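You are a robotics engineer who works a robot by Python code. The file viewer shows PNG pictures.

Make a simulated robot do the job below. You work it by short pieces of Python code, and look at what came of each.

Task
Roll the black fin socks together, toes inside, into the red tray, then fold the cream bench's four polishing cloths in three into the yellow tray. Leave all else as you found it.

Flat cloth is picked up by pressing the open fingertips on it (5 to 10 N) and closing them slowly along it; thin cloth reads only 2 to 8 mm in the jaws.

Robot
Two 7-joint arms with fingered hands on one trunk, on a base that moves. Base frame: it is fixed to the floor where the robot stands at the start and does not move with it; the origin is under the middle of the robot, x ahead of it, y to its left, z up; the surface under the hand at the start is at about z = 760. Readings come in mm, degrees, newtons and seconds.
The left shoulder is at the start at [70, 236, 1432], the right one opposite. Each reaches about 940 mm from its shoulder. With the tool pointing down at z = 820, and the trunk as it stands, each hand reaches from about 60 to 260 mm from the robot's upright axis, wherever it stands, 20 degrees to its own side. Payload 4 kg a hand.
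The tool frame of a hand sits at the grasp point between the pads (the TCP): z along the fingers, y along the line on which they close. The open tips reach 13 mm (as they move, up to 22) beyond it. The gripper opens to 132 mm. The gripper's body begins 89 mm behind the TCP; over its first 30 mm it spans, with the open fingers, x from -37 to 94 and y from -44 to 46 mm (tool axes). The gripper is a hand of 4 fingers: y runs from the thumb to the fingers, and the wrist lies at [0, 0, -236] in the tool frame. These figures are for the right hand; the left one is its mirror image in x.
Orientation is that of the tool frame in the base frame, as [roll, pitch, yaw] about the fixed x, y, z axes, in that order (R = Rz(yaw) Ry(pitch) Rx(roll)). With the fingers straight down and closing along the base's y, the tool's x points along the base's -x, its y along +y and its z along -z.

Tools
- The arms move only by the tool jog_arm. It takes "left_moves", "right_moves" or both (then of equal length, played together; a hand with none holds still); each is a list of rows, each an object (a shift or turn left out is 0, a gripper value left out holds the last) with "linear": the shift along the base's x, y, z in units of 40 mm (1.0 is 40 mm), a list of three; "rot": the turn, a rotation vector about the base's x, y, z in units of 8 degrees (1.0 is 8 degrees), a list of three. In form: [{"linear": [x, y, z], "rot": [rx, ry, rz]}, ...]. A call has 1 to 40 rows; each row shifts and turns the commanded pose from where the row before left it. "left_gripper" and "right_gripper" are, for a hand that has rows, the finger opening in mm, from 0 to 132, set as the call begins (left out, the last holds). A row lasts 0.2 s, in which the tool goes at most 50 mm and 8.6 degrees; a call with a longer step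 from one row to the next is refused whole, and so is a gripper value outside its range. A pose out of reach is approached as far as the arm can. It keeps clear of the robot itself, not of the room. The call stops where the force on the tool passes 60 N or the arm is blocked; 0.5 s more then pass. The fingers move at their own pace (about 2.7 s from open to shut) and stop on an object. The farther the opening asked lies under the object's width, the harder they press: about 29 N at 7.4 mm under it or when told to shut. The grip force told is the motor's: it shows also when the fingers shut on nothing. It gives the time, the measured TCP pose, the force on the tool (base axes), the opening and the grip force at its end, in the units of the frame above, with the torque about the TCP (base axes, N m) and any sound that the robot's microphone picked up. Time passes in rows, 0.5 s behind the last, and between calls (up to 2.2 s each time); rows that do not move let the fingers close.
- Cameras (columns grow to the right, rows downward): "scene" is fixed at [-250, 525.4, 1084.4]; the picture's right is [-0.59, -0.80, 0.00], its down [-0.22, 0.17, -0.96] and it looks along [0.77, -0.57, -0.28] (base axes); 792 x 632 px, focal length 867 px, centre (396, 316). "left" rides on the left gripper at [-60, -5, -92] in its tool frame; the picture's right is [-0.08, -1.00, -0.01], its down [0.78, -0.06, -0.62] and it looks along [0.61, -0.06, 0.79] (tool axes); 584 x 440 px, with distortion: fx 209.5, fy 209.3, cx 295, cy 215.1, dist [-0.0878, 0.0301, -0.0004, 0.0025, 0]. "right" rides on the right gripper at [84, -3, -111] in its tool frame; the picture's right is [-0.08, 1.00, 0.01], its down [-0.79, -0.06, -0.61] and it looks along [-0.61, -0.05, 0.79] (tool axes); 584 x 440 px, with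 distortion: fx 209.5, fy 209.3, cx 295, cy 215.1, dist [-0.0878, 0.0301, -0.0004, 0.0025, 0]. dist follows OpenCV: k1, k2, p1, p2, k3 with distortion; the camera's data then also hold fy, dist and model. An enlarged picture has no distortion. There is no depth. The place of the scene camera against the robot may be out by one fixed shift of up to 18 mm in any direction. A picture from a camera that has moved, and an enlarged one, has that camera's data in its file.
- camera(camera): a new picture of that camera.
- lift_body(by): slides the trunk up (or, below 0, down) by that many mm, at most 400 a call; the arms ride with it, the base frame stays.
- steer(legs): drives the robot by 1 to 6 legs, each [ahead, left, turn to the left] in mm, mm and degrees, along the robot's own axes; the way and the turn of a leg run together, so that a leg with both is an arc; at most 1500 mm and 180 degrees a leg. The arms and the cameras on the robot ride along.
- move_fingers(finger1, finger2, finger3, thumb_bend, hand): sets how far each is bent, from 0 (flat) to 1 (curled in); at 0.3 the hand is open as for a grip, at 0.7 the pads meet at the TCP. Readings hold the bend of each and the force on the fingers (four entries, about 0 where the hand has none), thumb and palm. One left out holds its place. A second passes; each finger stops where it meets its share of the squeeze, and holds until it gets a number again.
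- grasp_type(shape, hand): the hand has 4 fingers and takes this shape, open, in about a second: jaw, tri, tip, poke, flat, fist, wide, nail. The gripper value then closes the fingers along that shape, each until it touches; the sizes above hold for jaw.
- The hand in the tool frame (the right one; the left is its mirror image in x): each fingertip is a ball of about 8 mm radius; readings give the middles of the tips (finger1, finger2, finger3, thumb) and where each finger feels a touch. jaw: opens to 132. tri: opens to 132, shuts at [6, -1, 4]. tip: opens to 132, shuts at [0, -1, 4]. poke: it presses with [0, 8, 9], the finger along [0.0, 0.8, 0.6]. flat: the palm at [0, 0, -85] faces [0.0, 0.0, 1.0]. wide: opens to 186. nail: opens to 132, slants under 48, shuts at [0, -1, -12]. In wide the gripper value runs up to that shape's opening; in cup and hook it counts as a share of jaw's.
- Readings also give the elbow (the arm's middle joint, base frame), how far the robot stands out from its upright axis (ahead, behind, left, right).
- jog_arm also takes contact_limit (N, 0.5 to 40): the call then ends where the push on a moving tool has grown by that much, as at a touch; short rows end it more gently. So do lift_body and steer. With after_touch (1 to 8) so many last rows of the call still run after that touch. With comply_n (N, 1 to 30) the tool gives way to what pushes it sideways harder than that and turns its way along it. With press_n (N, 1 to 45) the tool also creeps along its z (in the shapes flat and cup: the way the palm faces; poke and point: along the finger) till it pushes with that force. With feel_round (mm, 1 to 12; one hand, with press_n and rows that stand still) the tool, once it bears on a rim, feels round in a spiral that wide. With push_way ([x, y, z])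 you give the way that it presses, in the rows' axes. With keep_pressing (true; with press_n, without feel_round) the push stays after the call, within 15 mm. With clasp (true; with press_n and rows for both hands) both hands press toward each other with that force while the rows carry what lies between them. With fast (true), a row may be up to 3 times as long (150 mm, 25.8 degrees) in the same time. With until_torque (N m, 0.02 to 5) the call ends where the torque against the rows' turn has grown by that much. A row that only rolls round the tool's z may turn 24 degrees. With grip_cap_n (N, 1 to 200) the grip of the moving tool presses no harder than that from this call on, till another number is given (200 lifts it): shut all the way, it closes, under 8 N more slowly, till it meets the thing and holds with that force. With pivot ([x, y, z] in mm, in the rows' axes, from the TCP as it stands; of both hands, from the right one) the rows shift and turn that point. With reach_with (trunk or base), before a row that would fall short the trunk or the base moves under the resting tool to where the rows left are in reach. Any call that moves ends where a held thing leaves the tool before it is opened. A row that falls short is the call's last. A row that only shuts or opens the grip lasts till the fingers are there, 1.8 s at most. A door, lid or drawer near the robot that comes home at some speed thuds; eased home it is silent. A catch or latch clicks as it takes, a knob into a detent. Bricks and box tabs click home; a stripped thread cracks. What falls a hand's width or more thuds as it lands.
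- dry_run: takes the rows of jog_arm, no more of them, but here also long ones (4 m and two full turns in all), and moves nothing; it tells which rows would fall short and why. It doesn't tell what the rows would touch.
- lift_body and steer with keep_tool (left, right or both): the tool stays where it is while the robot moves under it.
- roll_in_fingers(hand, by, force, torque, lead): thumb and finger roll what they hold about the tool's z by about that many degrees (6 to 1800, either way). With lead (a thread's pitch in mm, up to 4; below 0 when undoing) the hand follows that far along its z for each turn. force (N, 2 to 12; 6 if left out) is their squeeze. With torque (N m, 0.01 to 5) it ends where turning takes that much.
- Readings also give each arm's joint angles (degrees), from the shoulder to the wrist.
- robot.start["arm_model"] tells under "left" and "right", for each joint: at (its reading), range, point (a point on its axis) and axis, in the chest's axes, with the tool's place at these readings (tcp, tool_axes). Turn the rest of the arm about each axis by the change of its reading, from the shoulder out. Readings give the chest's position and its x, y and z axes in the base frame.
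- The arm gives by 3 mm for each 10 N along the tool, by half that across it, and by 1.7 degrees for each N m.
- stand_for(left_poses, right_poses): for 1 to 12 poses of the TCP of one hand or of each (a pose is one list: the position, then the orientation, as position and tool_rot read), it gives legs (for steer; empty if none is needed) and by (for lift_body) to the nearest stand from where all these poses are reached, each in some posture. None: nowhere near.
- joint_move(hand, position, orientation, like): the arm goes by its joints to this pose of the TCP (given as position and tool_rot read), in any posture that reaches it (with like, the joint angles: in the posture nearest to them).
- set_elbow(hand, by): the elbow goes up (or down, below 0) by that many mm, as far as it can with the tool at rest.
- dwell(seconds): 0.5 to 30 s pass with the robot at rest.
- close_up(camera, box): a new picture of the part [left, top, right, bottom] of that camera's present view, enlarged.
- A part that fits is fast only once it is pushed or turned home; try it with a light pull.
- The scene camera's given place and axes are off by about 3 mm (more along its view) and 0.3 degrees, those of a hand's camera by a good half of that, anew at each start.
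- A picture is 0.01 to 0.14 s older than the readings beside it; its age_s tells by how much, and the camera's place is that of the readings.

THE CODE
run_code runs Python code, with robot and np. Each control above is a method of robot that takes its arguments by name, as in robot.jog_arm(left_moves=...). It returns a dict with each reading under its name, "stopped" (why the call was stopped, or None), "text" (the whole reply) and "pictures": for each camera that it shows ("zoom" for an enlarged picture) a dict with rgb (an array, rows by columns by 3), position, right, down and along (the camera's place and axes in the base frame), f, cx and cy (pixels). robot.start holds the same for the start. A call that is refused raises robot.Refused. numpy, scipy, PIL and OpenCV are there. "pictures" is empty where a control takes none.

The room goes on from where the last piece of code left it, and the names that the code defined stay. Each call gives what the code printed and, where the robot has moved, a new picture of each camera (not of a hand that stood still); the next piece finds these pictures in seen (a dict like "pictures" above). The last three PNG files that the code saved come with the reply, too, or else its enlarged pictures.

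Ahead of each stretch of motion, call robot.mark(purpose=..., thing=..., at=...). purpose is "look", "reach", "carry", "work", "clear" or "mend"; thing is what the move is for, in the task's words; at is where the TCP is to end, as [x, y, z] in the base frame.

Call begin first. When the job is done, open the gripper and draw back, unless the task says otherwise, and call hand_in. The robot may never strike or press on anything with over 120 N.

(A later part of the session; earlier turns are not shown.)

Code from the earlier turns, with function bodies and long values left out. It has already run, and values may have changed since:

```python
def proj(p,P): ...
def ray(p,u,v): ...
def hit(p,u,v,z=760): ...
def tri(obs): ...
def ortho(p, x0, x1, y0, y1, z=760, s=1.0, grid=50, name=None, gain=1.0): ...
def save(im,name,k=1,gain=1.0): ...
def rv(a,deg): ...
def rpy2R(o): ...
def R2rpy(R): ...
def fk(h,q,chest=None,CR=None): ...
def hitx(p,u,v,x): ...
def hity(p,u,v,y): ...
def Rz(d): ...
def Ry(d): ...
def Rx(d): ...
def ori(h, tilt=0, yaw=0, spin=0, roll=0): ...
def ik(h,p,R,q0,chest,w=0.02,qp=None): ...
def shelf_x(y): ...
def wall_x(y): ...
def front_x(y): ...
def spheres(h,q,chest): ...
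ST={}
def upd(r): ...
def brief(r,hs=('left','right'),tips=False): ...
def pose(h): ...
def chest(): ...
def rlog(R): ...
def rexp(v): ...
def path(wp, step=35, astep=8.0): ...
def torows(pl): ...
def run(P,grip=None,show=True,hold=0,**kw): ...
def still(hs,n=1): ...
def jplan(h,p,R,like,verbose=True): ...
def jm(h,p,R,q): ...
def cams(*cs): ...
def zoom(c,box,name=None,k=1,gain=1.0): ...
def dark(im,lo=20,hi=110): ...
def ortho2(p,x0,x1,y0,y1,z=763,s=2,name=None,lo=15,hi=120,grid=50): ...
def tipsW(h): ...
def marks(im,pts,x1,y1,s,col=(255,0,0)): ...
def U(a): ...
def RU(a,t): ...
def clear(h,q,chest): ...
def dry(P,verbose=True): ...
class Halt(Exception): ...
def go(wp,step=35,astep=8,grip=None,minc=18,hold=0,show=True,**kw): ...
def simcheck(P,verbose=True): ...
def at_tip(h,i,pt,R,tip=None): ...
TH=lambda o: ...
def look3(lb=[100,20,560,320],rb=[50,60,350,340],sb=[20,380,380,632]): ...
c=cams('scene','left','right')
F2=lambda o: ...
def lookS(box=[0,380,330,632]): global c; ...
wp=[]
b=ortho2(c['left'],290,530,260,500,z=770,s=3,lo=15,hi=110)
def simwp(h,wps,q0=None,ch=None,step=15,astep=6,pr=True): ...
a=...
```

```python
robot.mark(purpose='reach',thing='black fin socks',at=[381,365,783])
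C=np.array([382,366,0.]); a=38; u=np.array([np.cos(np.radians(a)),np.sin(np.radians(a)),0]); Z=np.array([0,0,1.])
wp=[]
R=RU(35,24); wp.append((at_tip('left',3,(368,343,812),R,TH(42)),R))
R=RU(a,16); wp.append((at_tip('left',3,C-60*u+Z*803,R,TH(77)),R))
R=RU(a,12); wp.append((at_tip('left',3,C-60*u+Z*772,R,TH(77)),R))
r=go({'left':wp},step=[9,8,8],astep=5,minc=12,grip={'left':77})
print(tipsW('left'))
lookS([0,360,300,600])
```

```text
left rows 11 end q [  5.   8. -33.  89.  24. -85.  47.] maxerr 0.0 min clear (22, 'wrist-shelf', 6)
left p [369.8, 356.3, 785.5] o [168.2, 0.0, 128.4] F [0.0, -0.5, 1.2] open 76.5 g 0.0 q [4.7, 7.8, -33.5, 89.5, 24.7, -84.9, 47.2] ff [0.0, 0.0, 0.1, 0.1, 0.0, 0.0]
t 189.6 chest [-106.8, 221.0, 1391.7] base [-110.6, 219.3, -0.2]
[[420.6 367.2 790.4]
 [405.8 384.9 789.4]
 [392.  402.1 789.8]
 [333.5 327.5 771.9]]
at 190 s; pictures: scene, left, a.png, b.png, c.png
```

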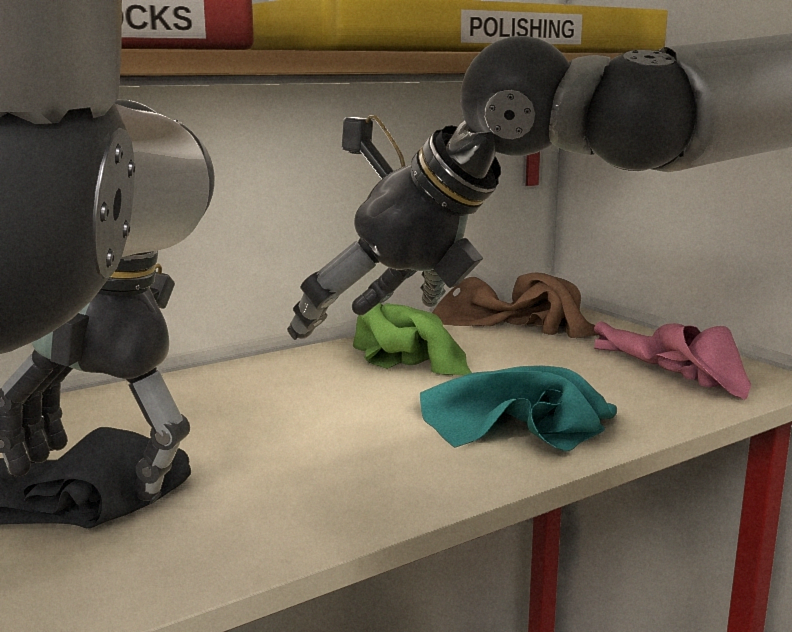

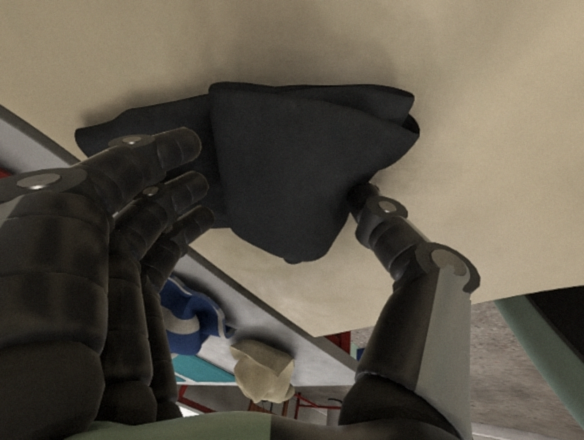

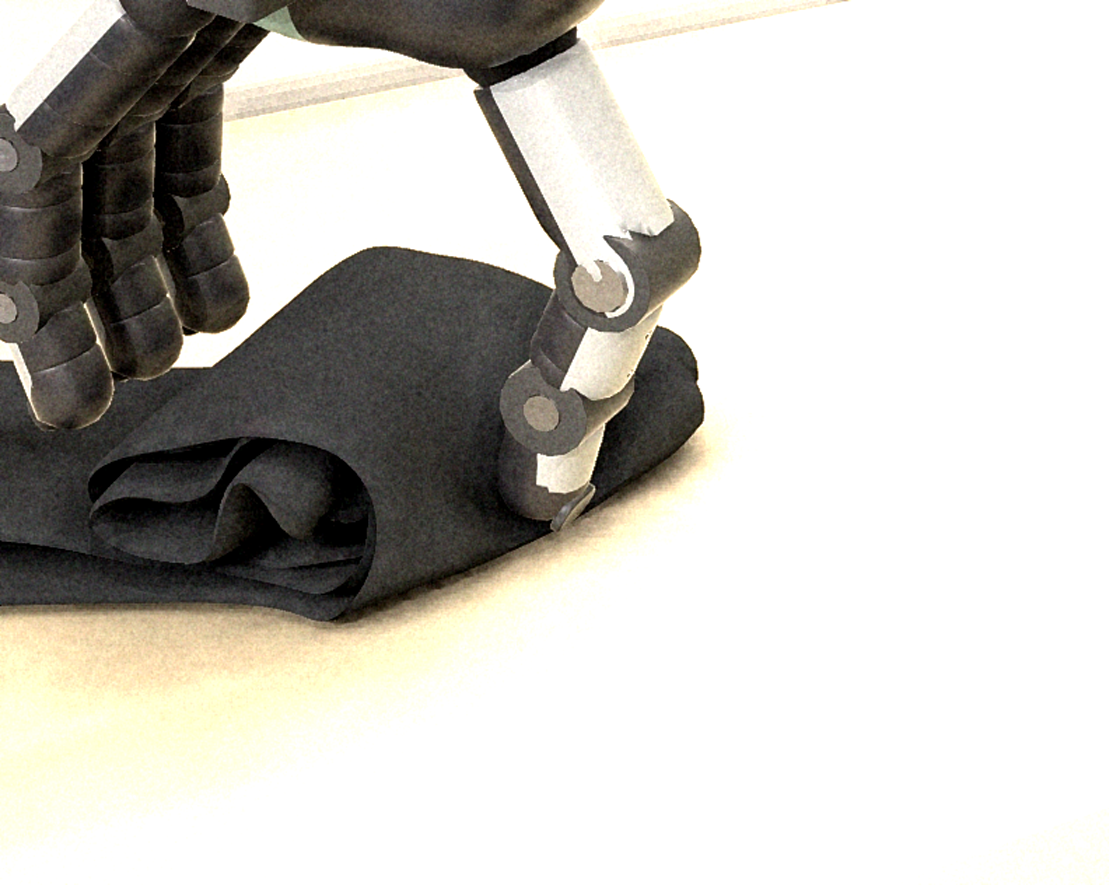

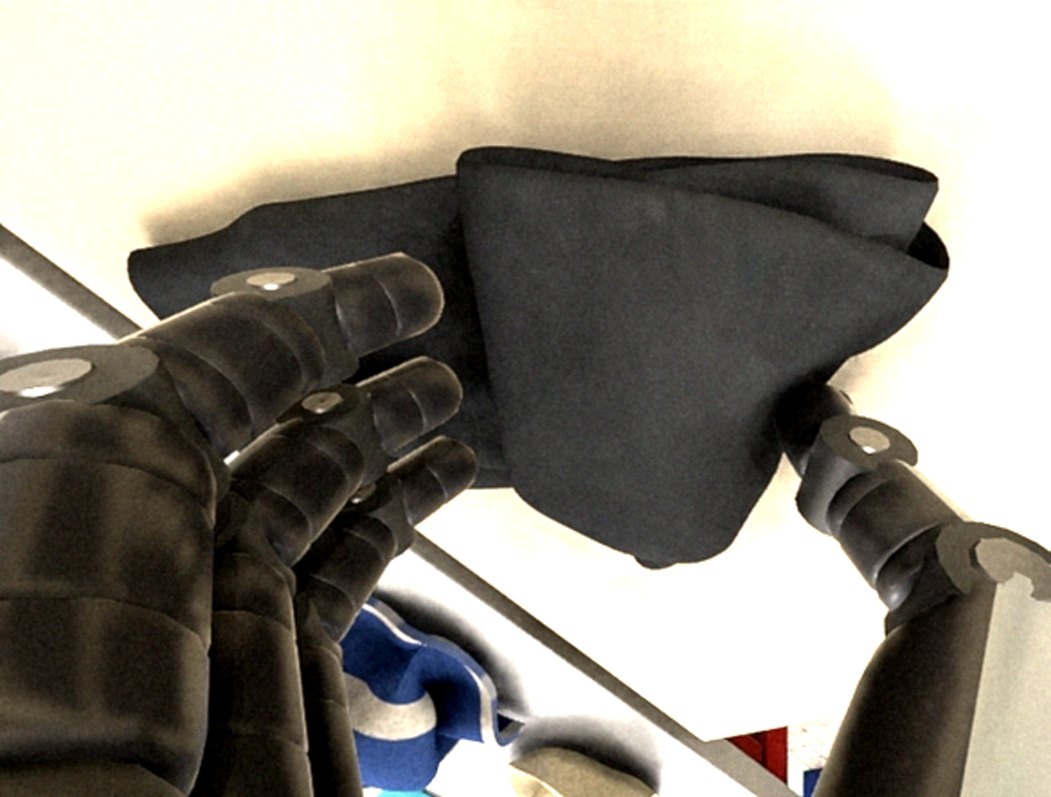

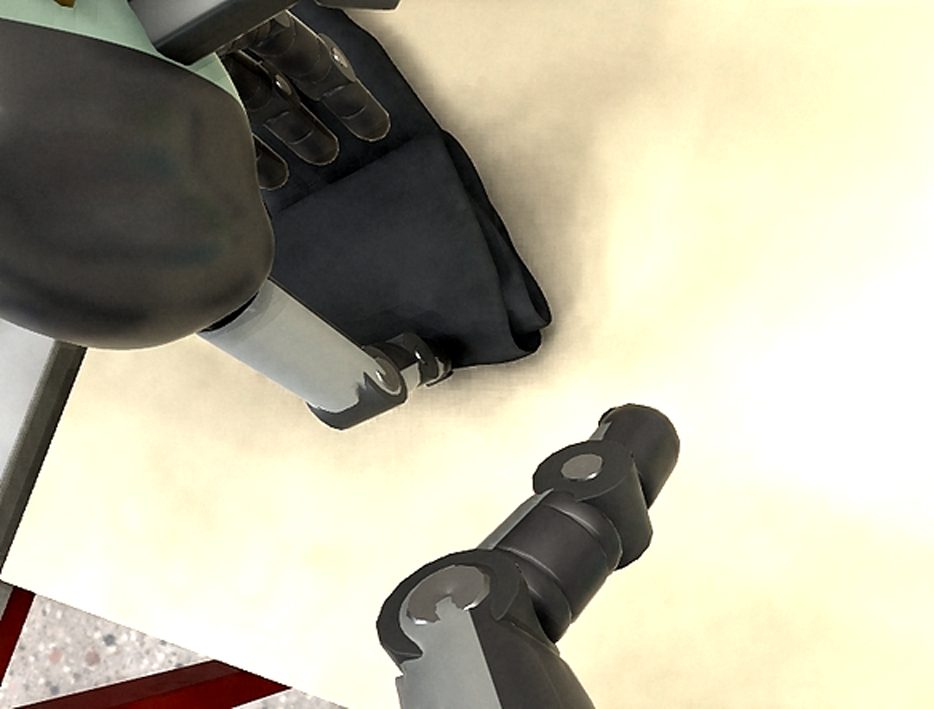

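```python
robot.mark(purpose='work',thing='black fin socks',at=[372,358,781])
wp=[]
for k in range(1,8):
    o=77-9.6*k; R=RU(a,12+2.2*k); wp.append((at_tip('left',3,C+(-61+5.0*k)*u+Z*771.5,R,TH(o)),R))
r=go({'left':wp},step=20,astep=8,minc=12,grip={'left':8},grip_cap_n=10,hold=3)
print(tipsW('left'))
lookS([0,360,300,600])
```

```text
left rows 7 end q [ 14.  18. -63.  88.  40. -81.  60.] maxerr 0.0 min clear (36, 'wrist-shelf', 1)
left p [371.1, 357.7, 782.0] o [152.4, 0.1, 127.9] F [-0.1, -0.7, 1.8] open 12.9 g 10.3 q [14.4, 18.9, -63.1, 88.4, 40.1, -80.6, 60.3] ff [0.1, 0.1, 0.1, 0.0, 0.1, 0.1]
t 191.7 chest [-106.7, 221.1, 1391.7] base [-110.6, 219.3, -0.2]
[[396.  348.2 783.6]
 [384.  367.4 783.3]
 [367.3 383.9 783.1]
 [360.5 349.5 770.7]]
at 192 s; pictures: scene, left, a.png, b.png, c.png
```

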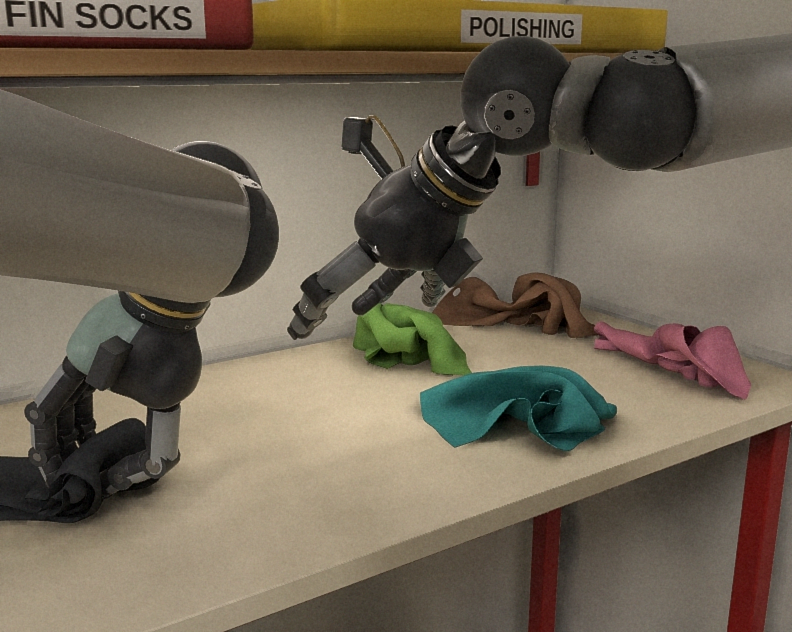

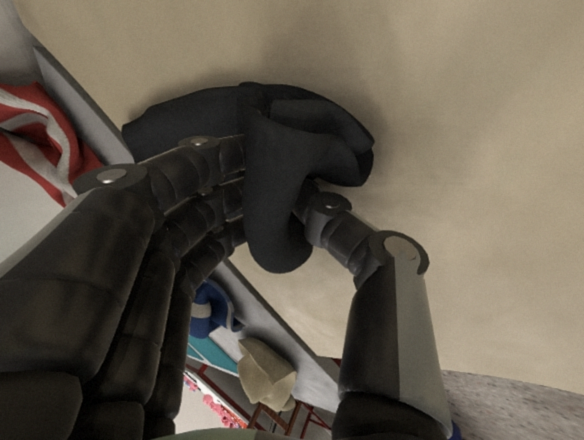

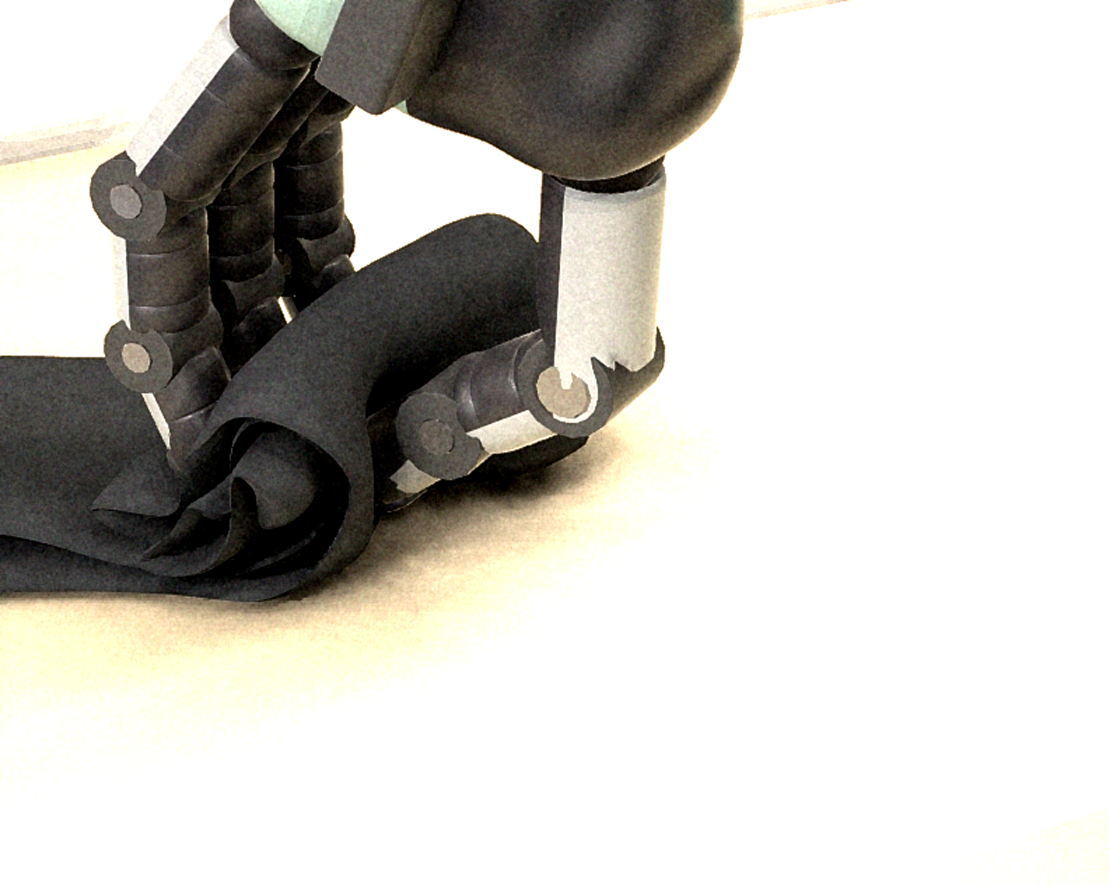

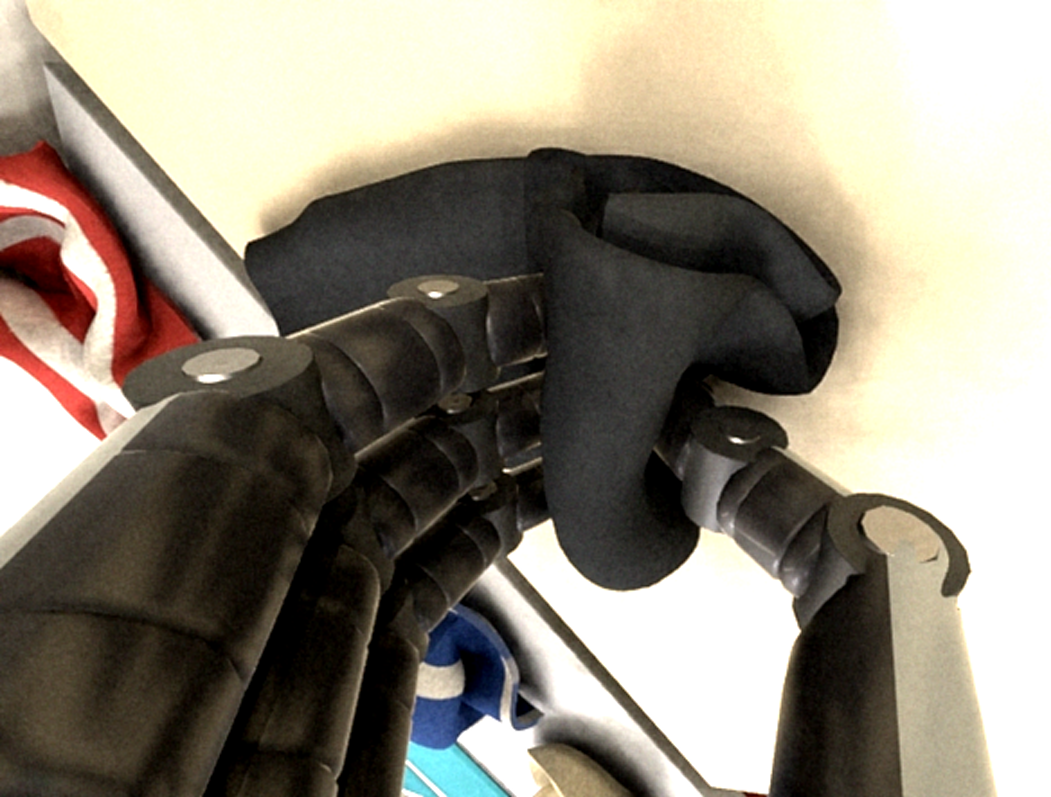

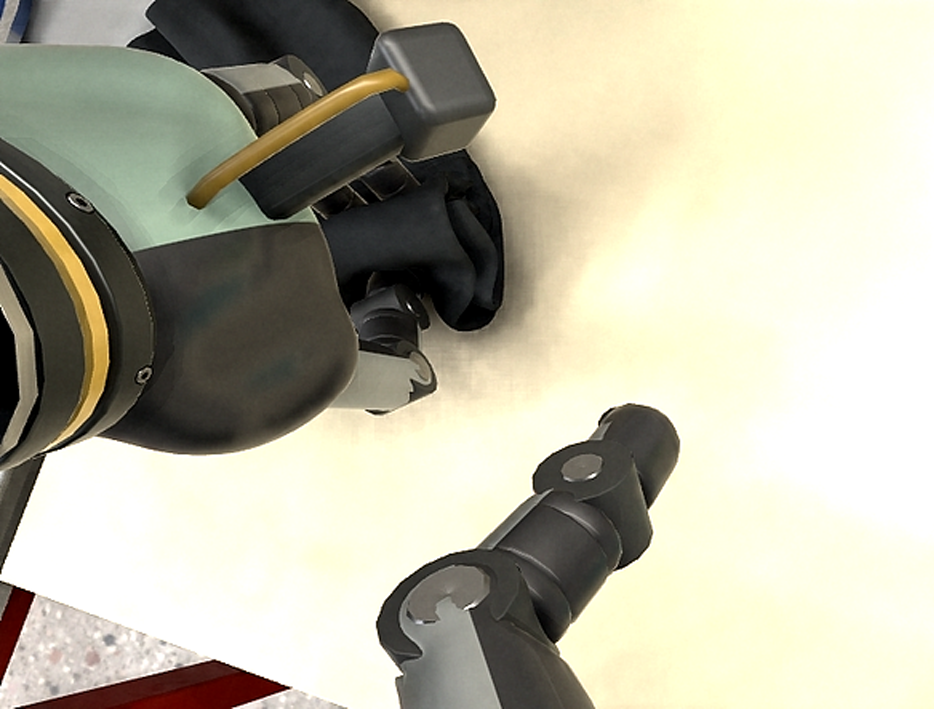

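```python
wl=[([345,330,800],RU(42,24)),([295,278,812],RU(50,8)),([272,254,814],RU(56,-15)),([268,250,806],RU(60,-40))]
wr=[([335,110,895],ori('right',43,12)),([335,60,900],ori('right',43,6)),([335,55,900],ori('right',43,5)),(None,None)]
simwp('left',wl); simwp('right',wr[:3])
robot.mark(purpose='work',thing='black fin socks',at=[268,250,806])
r=go({'left':wl,'right':wr},step=16,astep=6,minc=12)
print(tipsW('left'))
lookS([100,380,400,620])
```

```text
[345. 330. 800.] q [ 16.  18. -67.  92.  44. -89.  64.] err 0.0 (74, 'wrist-shelf') aa 45 elbow [  70.  536. 1070.]
[295. 278. 812.] q [  8.  10. -54.  96.  44. -96.  59.] err 0.0 (62, 'wrist-shelf') aa 37 elbow [  27.  490. 1051.]
[272. 254. 814.] q [  -3.   -7.  -25.   95.   41. -101.   40.] err 0.0 (35, 'wrist-shelf') aa 42 elbow [ -25.  399. 1048.]
[268. 250. 806.] q [   3.  -21.    6.   83.   38. -110.   21.] err 0.0 (31, 'wrist-shelf') aa 67 elbow [  11.  333. 1070.]
[335. 110. 895.] q [ -1.  38. -57. 121.  29. -57. 117.] err 0.0 (42, 'cam-shelf') aa 75 elbow [ -27. -209. 1102.]
[335.  60. 900.] q [ -4.  43. -54. 123.  31. -57. 120.] err 0.0 (38, 'fore-rwall') aa 116 elbow [ -38. -232. 1120.]
[335.  55. 900.] q [ -4.  43. -53. 123.  32. -58. 120.] err 0.0 (37, 'fore-rwall') aa 151 elbow [ -39. -233. 1120.]
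left rows 18 end q [   3.  -21.    6.   83.   38. -110.   21.] maxerr 0.0 min clear (31, 'wrist-shelf', 14)
right rows 18 end q [ -4.  43. -53. 123.  32. -58. 120.] maxerr 0.0 min clear (37, 'fore-rwall', 10)
left hand would fall short: row 17, 18 (row 17: the arm would meet the robot's body; short by 2.0 mm and 5.0 degrees; another posture of the arm reaches the last pose; with reach_with the robot looks for a place from which the rows are in reach)
Traceback (most recent call last):
  File "code88", line 5, in <module>
    r=go({'left':wl,'right':wr},step=16,astep=6,minc=12)
  File "code32", line 42, in go
    if not dry(P): raise Halt('reach')
                   ^^^^^^^^^^^^^^^^^^^
Halt: reach
at 192 s; pictures: scene
```

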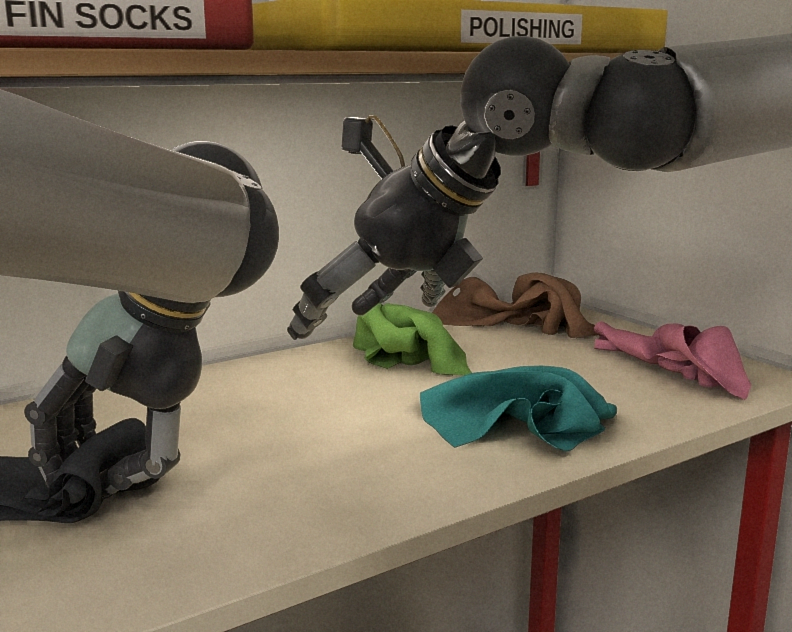

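```python
q1=simwp('left',wl[:2],pr=False); print(q1)
ch=chest()
for a_,t_,p_ in [(60,-45,[275,255,812]),(65,-55,[275,255,815]),(70,-65,[275,255,820]),(75,-65,[275,255,820])]:
    print(a_,t_)
    for like in ([0,0,-30,85,20,-105,30],[10,15,-50,80,-20,-100,60],[20,30,-60,80,-40,-90,60],[30,45,-70,80,-60,-80,60],[10,20,-30,80,-50,-100,80]):
        q,e,an=ik('left',np.array(p_,float),RU(a_,t_),like,ch,w=0.02)
        tr=[fk('left',q1+(q-q1)*s,ch)[0].round() for s in (0.25,0.5,0.75)]
        print('  ',q.round(),round(e,1),round(an,1),clear('left',q,ch),'elb',fk('left',q,ch)[2][3].round(),min(clear('left',q1+(q-q1)*s,ch) for s in np.linspace(0,1,11)),tr[1])
```

```text
[  7.7   9.7 -53.8  95.7  44.3 -96.1  59.1]
60 -45
   [   7.  -22.   12.   79.   35. -113.   19.] 0.0 0.0 (44, 'wrist-lamp') elb [  30.  332. 1073.] (-26, 'wrist-shelf') [333. 289. 828.]
   [   7.  -22.   12.   79.   35. -113.   20.] 0.0 0.0 (44, 'wrist-lamp') elb [  30.  332. 1073.] (-26, 'wrist-shelf') [333. 289. 828.]
   [   7.  -22.   12.   79.   35. -113.   20.] 0.0 0.0 (44, 'wrist-lamp') elb [  30.  332. 1073.] (-26, 'wrist-shelf') [333. 289. 828.]
   [ 29.  21. -44.  66. -83.  -9. 168.] 0.0 0.0 (-12, 'fore-lamp') elb [ 141.  562. 1112.] (-12, 'fore-lamp') [437. 233. 781.]
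   [   7.  -22.   12.   79.   35. -113.   20.] 0.0 0.0 (44, 'wrist-lamp') elb [  30.  332. 1073.] (-26, 'wrist-shelf') [333. 289. 828.]
65 -55
   [  12.  -22.   20.   69.   46. -114.    8.] 15.0 2.1 (59, 'fore-lamp') elb [  61.  336. 1080.] (-30, 'wrist-lamp') [346. 316. 818.]
   [  12.  -22.   20.   69.   46. -114.    8.] 15.0 2.1 (59, 'fore-lamp') elb [  61.  336. 1080.] (-30, 'wrist-lamp') [346. 316. 818.]
   [  12.  -22.   20.   69.   46. -114.    8.] 15.0 2.1 (59, 'fore-lamp') elb [  61.  336. 1080.] (-30, 'wrist-lamp') [346. 316. 818.]
   [ 28.  21. -41.  58. -83.   0. 162.] 0.0 0.0 (17, 'fore-lamp') elb [ 136.  562. 1109.] (17, 'fore-lamp') [440. 243. 762.]
   [  12.  -22.   20.   69.   46. -114.    8.] 15.0 2.1 (59, 'fore-lamp') elb [  61.  336. 1080.] (-30, 'wrist-lamp') [346. 316. 818.]
70 -65
   [  21.  -22.   38.   56.   39. -114.    7.] 28.5 0.7 (36, 'palm-bench') elb [ 101.  344. 1092.] (-36, 'wrist-lamp') [368. 362. 809.]
   [  21.  -22.   38.   56.   39. -114.    7.] 28.5 0.7 (36, 'palm-bench') elb [ 101.  344. 1092.] (-36, 'wrist-lamp') [368. 362. 809.]
   [ 28.  21. -42.  50. -83.  12. 157.] 0.0 0.0 (48, 'fore-lamp') elb [ 137.  560. 1109.] (13, 'palm-bench') [439. 244. 741.]
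   [ 28.  21. -42.  50. -83.  12. 157.] 0.0 0.0 (48, 'fore-lamp') elb [ 137.  560. 1109.] (13, 'palm-bench') [439. 244. 741.]
   [ 28.  21. -42.  50. -83.  12. 157.] 0.0 0.0 (48, 'fore-lamp') elb [ 137.  560. 1109.] (13, 'palm-bench') [439. 244. 741.]
75 -65
   [  20.  -22.   38.   56.   49. -114.   -0.] 30.0 1.0 (35, 'palm-bench') elb [  99.  344. 1092.] (-35, 'wrist-lamp') [366. 363. 809.]
   [  20.  -22.   38.   56.   49. -114.   -0.] 30.0 1.0 (35, 'palm-bench') elb [  99.  344. 1092.] (-35, 'wrist-lamp') [366. 363. 809.]
   [ 21.  21. -31.  55. -83.   6. 159.] 0.0 0.0 (60, 'palm-bench') elb [ 105.  564. 1092.] (18, 'palm-bench') [435. 263. 745.]
   [ 21.  21. -31.  55. -83.   6. 159.] 0.0 0.0 (60, 'palm-bench') elb [ 105.  564. 1092.] (18, 'palm-bench') [435. 263. 745.]
   [ 21.  21. -31.  55. -83.   6. 159.] 0.0 0.0 (60, 'palm-bench') elb [ 105.  564. 1092.] (18, 'palm-bench') [435. 263. 745.]
at 192 s; pictures: none, as the robot has not moved
```

```python
wl=[([345,335,800],RU(42,24)),([295,295,812],RU(47,8)),([264,272,814],RU(52,-15)),([258,272,806],RU(54,-39))]
simwp('left',wl)
robot.mark(purpose='work',thing='black fin socks',at=[258,272,806])
r=go({'left':wl,'right':wr},step=16,astep=6,minc=12)
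print(tipsW('left'))
lookS([100,380,400,620])
```

```text
[345. 335. 800.] q [ 16.  18. -67.  92.  44. -89.  63.] err 0.0 (74, 'wrist-shelf') aa 49 elbow [  67.  539. 1070.]
[295. 295. 812.] q [  6.  11. -51.  98.  42. -95.  55.] err 0.0 (64, 'wrist-shelf') aa 51 elbow [  16.  500. 1050.]
[264. 272. 814.] q [  -4.   -6.  -24.   97.   40. -102.   36.] err 0.0 (40, 'wrist-shelf') aa 58 elbow [ -32.  410. 1046.]
[258. 272. 806.] q [   2.  -18.    3.   83.   37. -113.   18.] err 0.0 (33, 'wrist-shelf') aa 81 elbow [   8.  353. 1062.]
left rows 18 end q [   2.  -18.    3.   83.   37. -113.   18.] maxerr 0.0 min clear (33, 'wrist-shelf', 15)
right rows 18 end q [ -4.  43. -53. 123.  32. -58. 120.] maxerr 0.0 min clear (37, 'fore-rwall', 10)
left hand would fall short: row 18 (row 18: the arm would meet the robot's body; short by 2.0 mm and 5.0 degrees; another posture of the arm reaches the last pose; with reach_with the robot looks for a place from which the rows are in reach)
Traceback (most recent call last):
  File "code90", line 4, in <module>
    r=go({'left':wl,'right':wr},step=16,astep=6,minc=12)
  File "code32", line 42, in go
    if not dry(P): raise Halt('reach')
                   ^^^^^^^^^^^^^^^^^^^
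Halt: reach
at 192 s; pictures: scene
```

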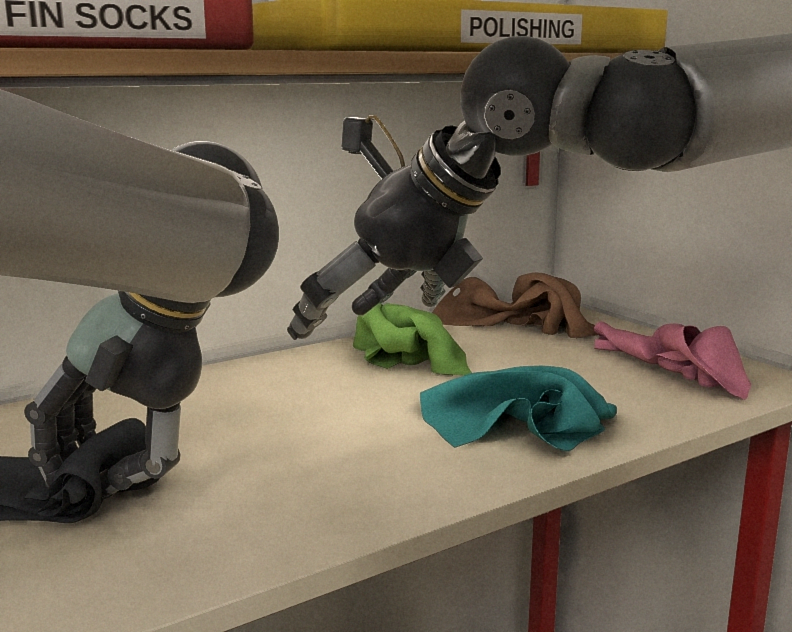

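```python
wl=[([345,335,800],RU(42,24)),([295,295,812],RU(47,8)),([266,274,814],RU(51,-15)),([260,274,806],RU(53,-33))]
robot.mark(purpose='work',thing='black fin socks',at=[260,274,806])
r=go({'left':wl,'right':wr},step=16,astep=6,minc=12)
print(tipsW('left'))
lookS([100,380,400,620])
```

```text
left rows 17 end q [   0.  -16.   -3.   87.   37. -110.   21.] maxerr 0.0 min clear (32, 'wrist-shelf', 15)
right rows 17 end q [ -4.  43. -53. 123.  32. -58. 120.] maxerr 0.0 min clear (37, 'fore-rwall', 10)
left p [261.0, 272.7, 806.6] o [-148.8, 0.1, 142.6] F [0.0, -0.8, 0.0] open 12.5 g 10.2 q [3.6, -9.0, -15.1, 83.6, 63.7, -113.9, 5.3] ff [0.0, 0.0, 0.0, 0.1, 0.1, 0.0]
right p [334.7, 56.1, 899.1] o [-179.8, -42.9, 5.0] F [0.1, 0.2, 0.1] open 60.0 g 0.0 q [-4.6, 42.6, -53.0, 123.3, 32.0, -57.4, 119.7] ff [0.0, 0.0, 0.1, 0.1, 0.0, 0.1]
t 196.7 chest [-106.8, 220.1, 1392.0] base [-110.6, 219.3, -0.2]
[[283.4 264.6 796.2]
 [266.4 280.7 794.5]
 [247.7 292.1 796.6]
 [250.9 259.5 812.2]]
at 197 s; pictures: scene, right, left, a.png, b.png, c.png
```

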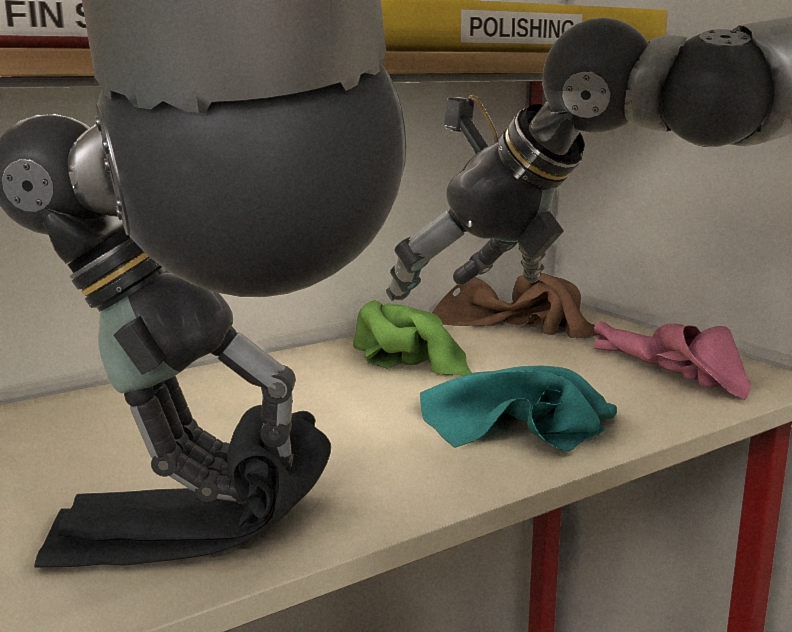

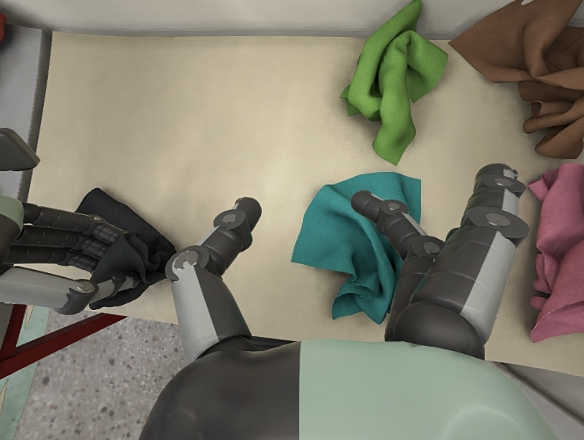

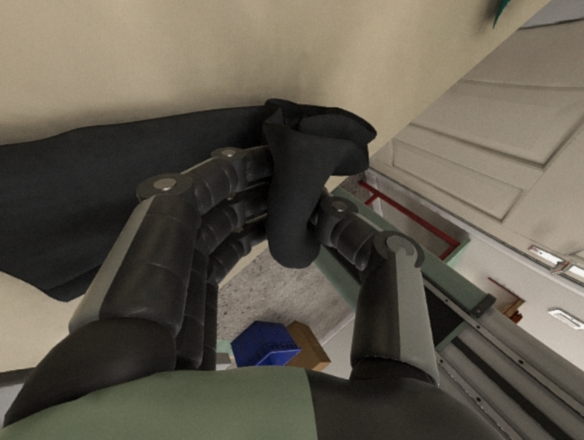

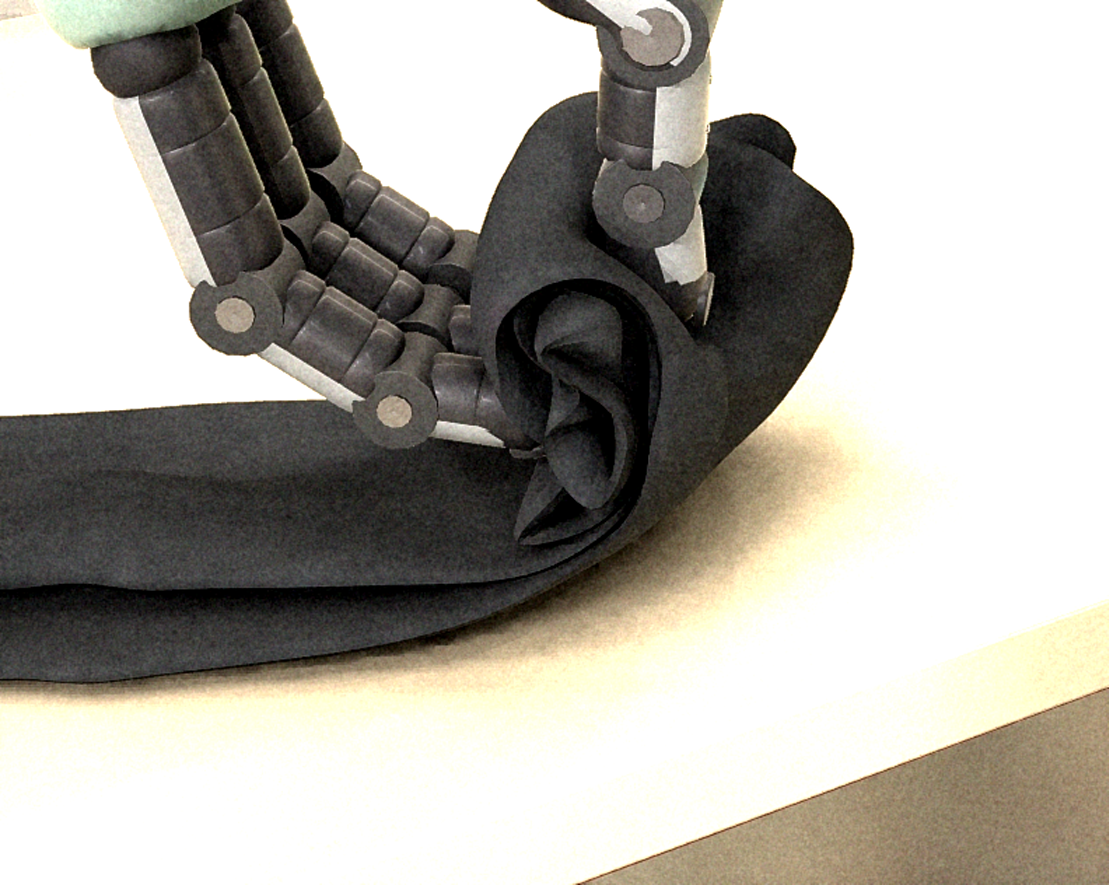

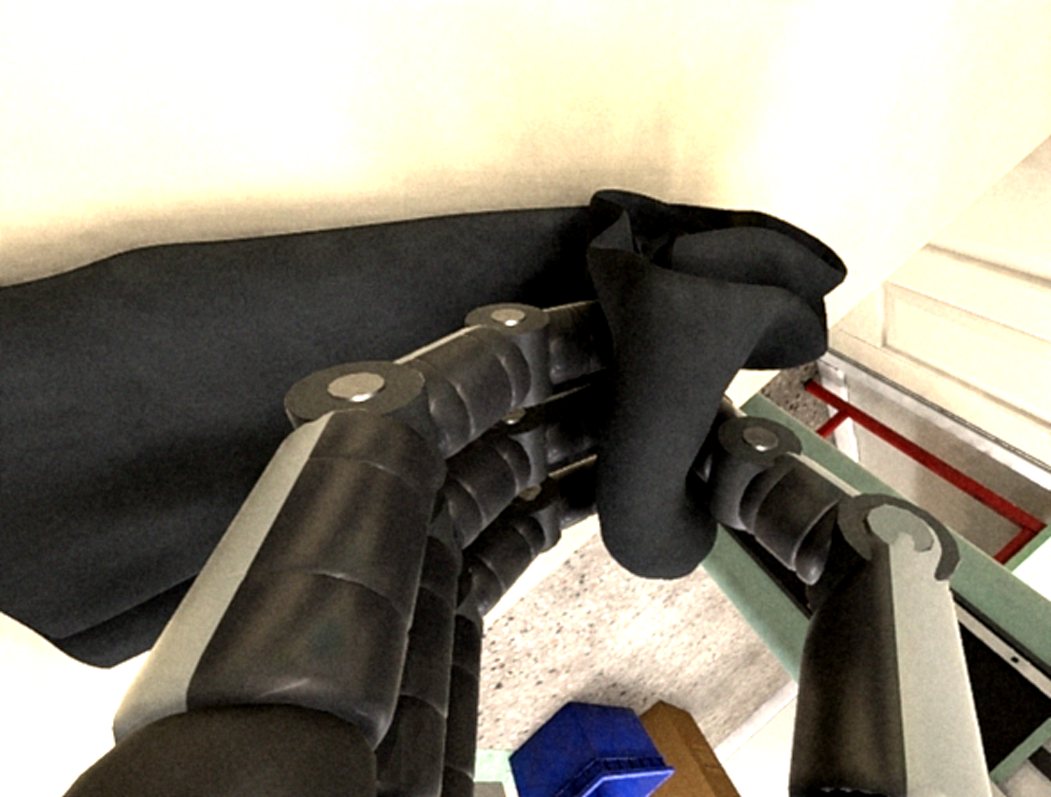

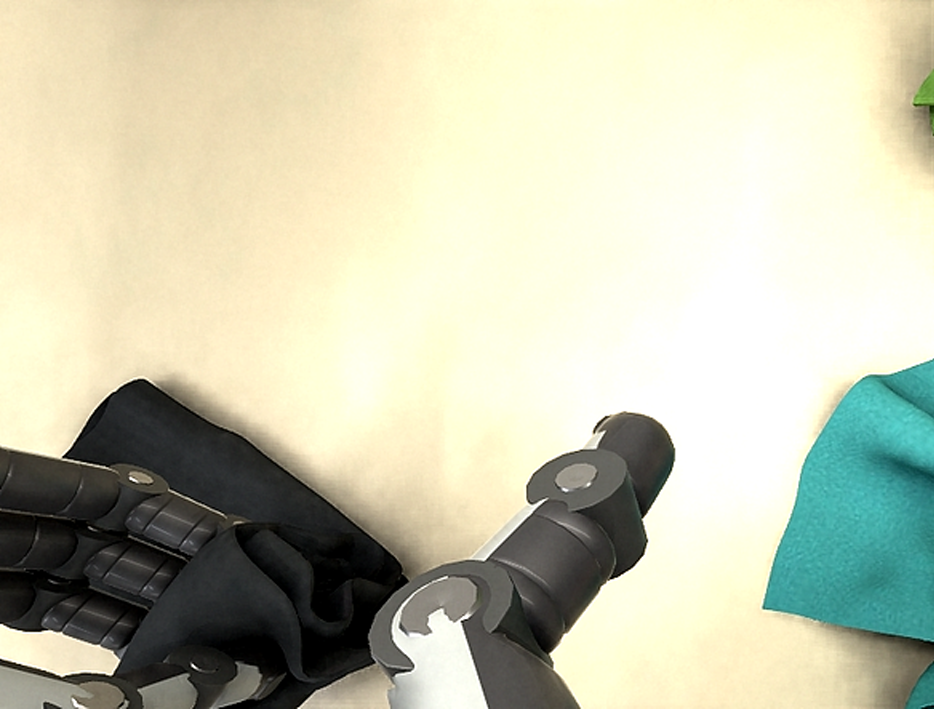

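```python
robot.mark(purpose='work',thing='black fin socks',at=[311,339,808])
T0=np.array([251,259.5,0.]); a=53; u=np.array([np.cos(np.radians(a)),np.sin(np.radians(a)),0])
wp=[]
for o,t,s,z in [(22,-27,1,806),(32,-20,6,805),(42,-13,13,805),(52,-6,21,804),(62,1,30,802),(70,7,39,799),(70,12,48,796),(70,16,56,793)]:
    R=RU(a,t); wp.append((at_tip('left',3,T0+s*u+Z*z,R,TH(o)),R))
r=go({'left':wp},step=25,astep=8,minc=12,grip={'left':70})
print(tipsW('left'))
lookS([0,380,330,632])
```

```text
left rows 8 end q [ 16.  16. -68.  92.  75. -97.  44.] maxerr 0.0 min clear (37, 'wrist-shelf', 2)
left p [309.8, 338.2, 809.0] o [164.1, 0.2, 143.1] F [-0.6, -0.6, 0.8] open 70.2 g 0.1 q [14.8, 16.6, -65.7, 94.1, 67.6, -96.5, 49.1] ff [0.0, 0.0, 0.1, 0.0, 0.1, 0.0]
t 198.8 chest [-107.1, 220.5, 1392.0] base [-110.6, 219.3, -0.2]
[[354.6 358.6 816. ]
 [336.  372.  816.6]
 [316.6 386.5 815.3]
 [284.8 304.7 793. ]]
at 199 s; pictures: scene, left, a.png, b.png, c.png
```

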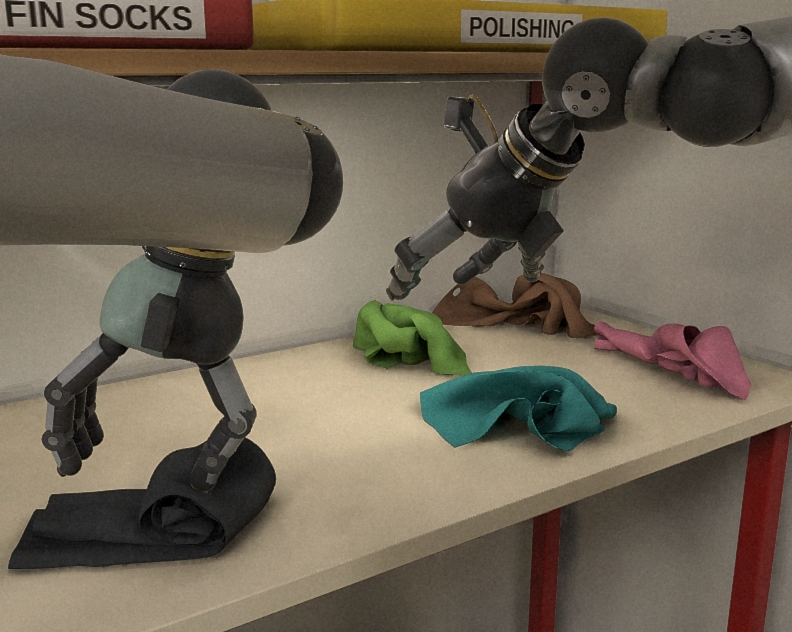

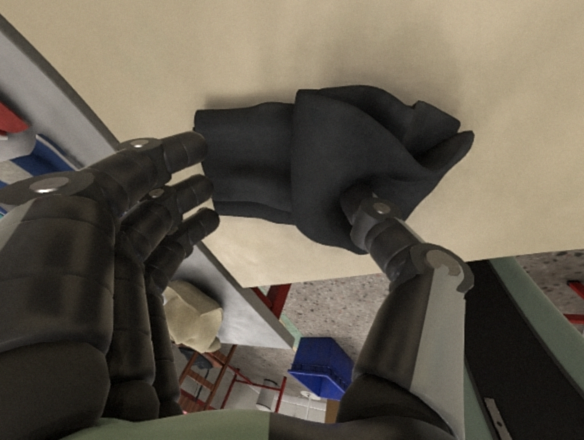

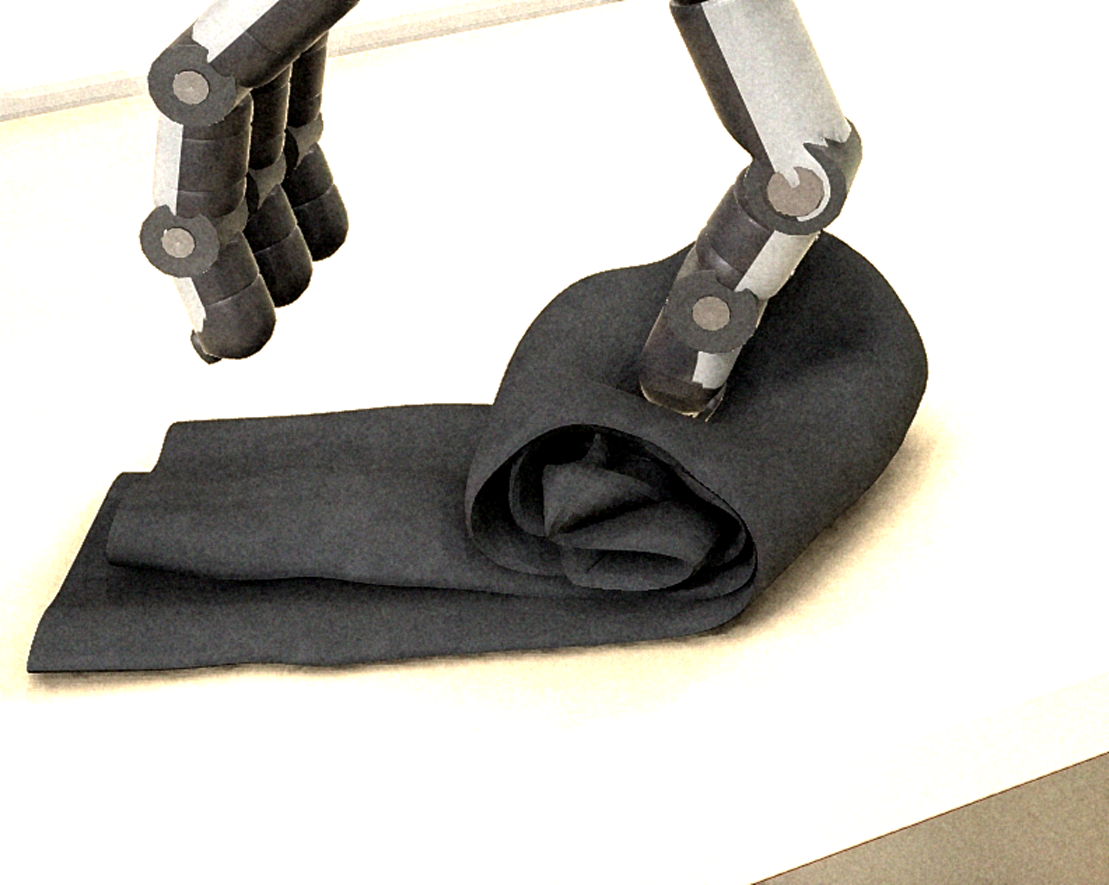

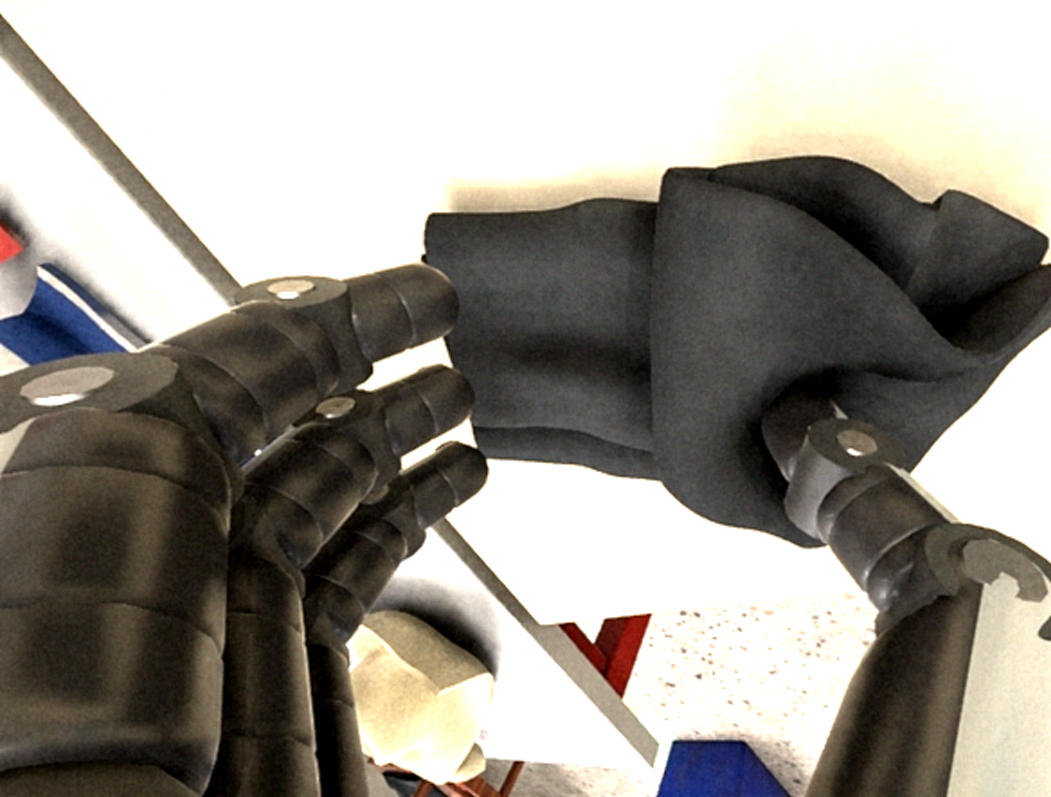

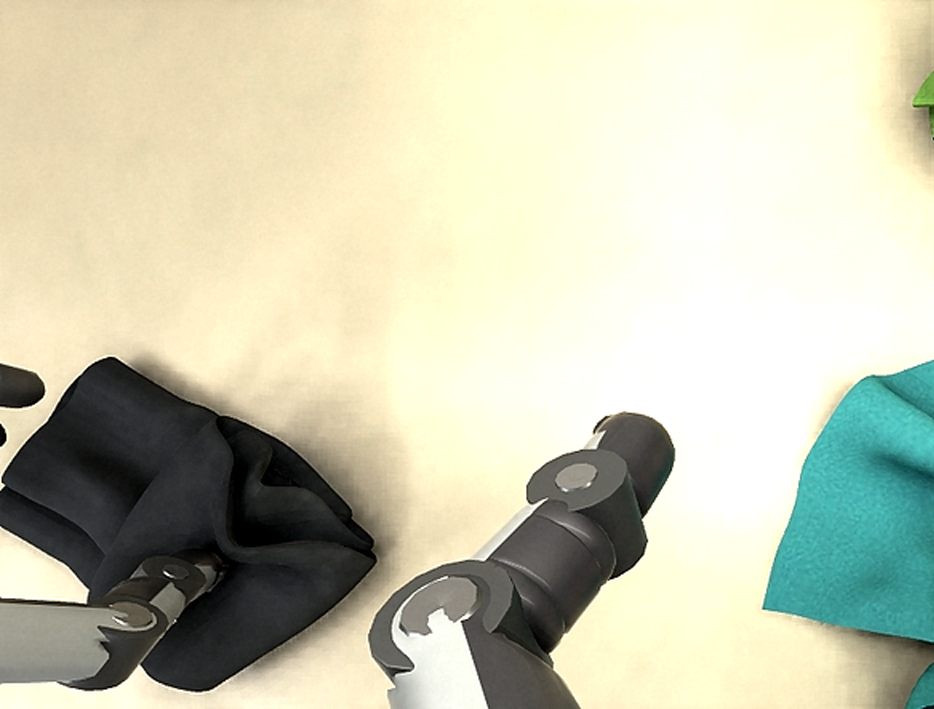

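```python
a0=ortho2(c['right'],200,440,200,440,z=770,s=3,lo=15,hi=150)
robot.mark(purpose='reach',thing='black fin socks',at=[282,296,815])
wp=[]
R=RU(53,14); wp.append((at_tip('left',3,(281,299,818),R,TH(78)),R))
R=RU(52,10); wp.append((at_tip('left',3,(247,252,812),R,TH(90)),R))
r=go({'left':wp},step=[10,14],astep=8,minc=12,grip={'left':90})
print(tipsW('left'))
lookS([0,380,330,632])
a1=ortho2(c['right'],200,440,200,440,z=770,s=3,lo=15,hi=150)
b=ortho2(c['left'],200,440,200,440,z=770,s=3,lo=15,hi=110)
save(np.hstack([a1,b]),'c.png')
```

```text
left rows 7 end q [  15.   15.  -68.   98.   68. -102.   51.] maxerr 0.0 min clear (60, 'wrist-shelf', 3)
left p [279.7, 293.4, 825.1] o [169.8, 0.0, 142.0] F [0.2, -0.3, 0.2] open 89.4 g 0.1 q [15.7, 15.4, -69.0, 98.2, 67.1, -102.1, 52.5] ff [0.0, 0.1, 0.0, 0.0, 0.0, 0.0]
t 200.6 chest [-106.9, 220.3, 1392.0] base [-110.6, 219.3, -0.2]
[[330.8 320.6 830.8]
 [312.7 335.1 829.3]
 [293.8 348.8 829.7]
 [246.4 251.7 811.5]]
at 201 s; pictures: scene, left, a.png, b.png, c.png
```

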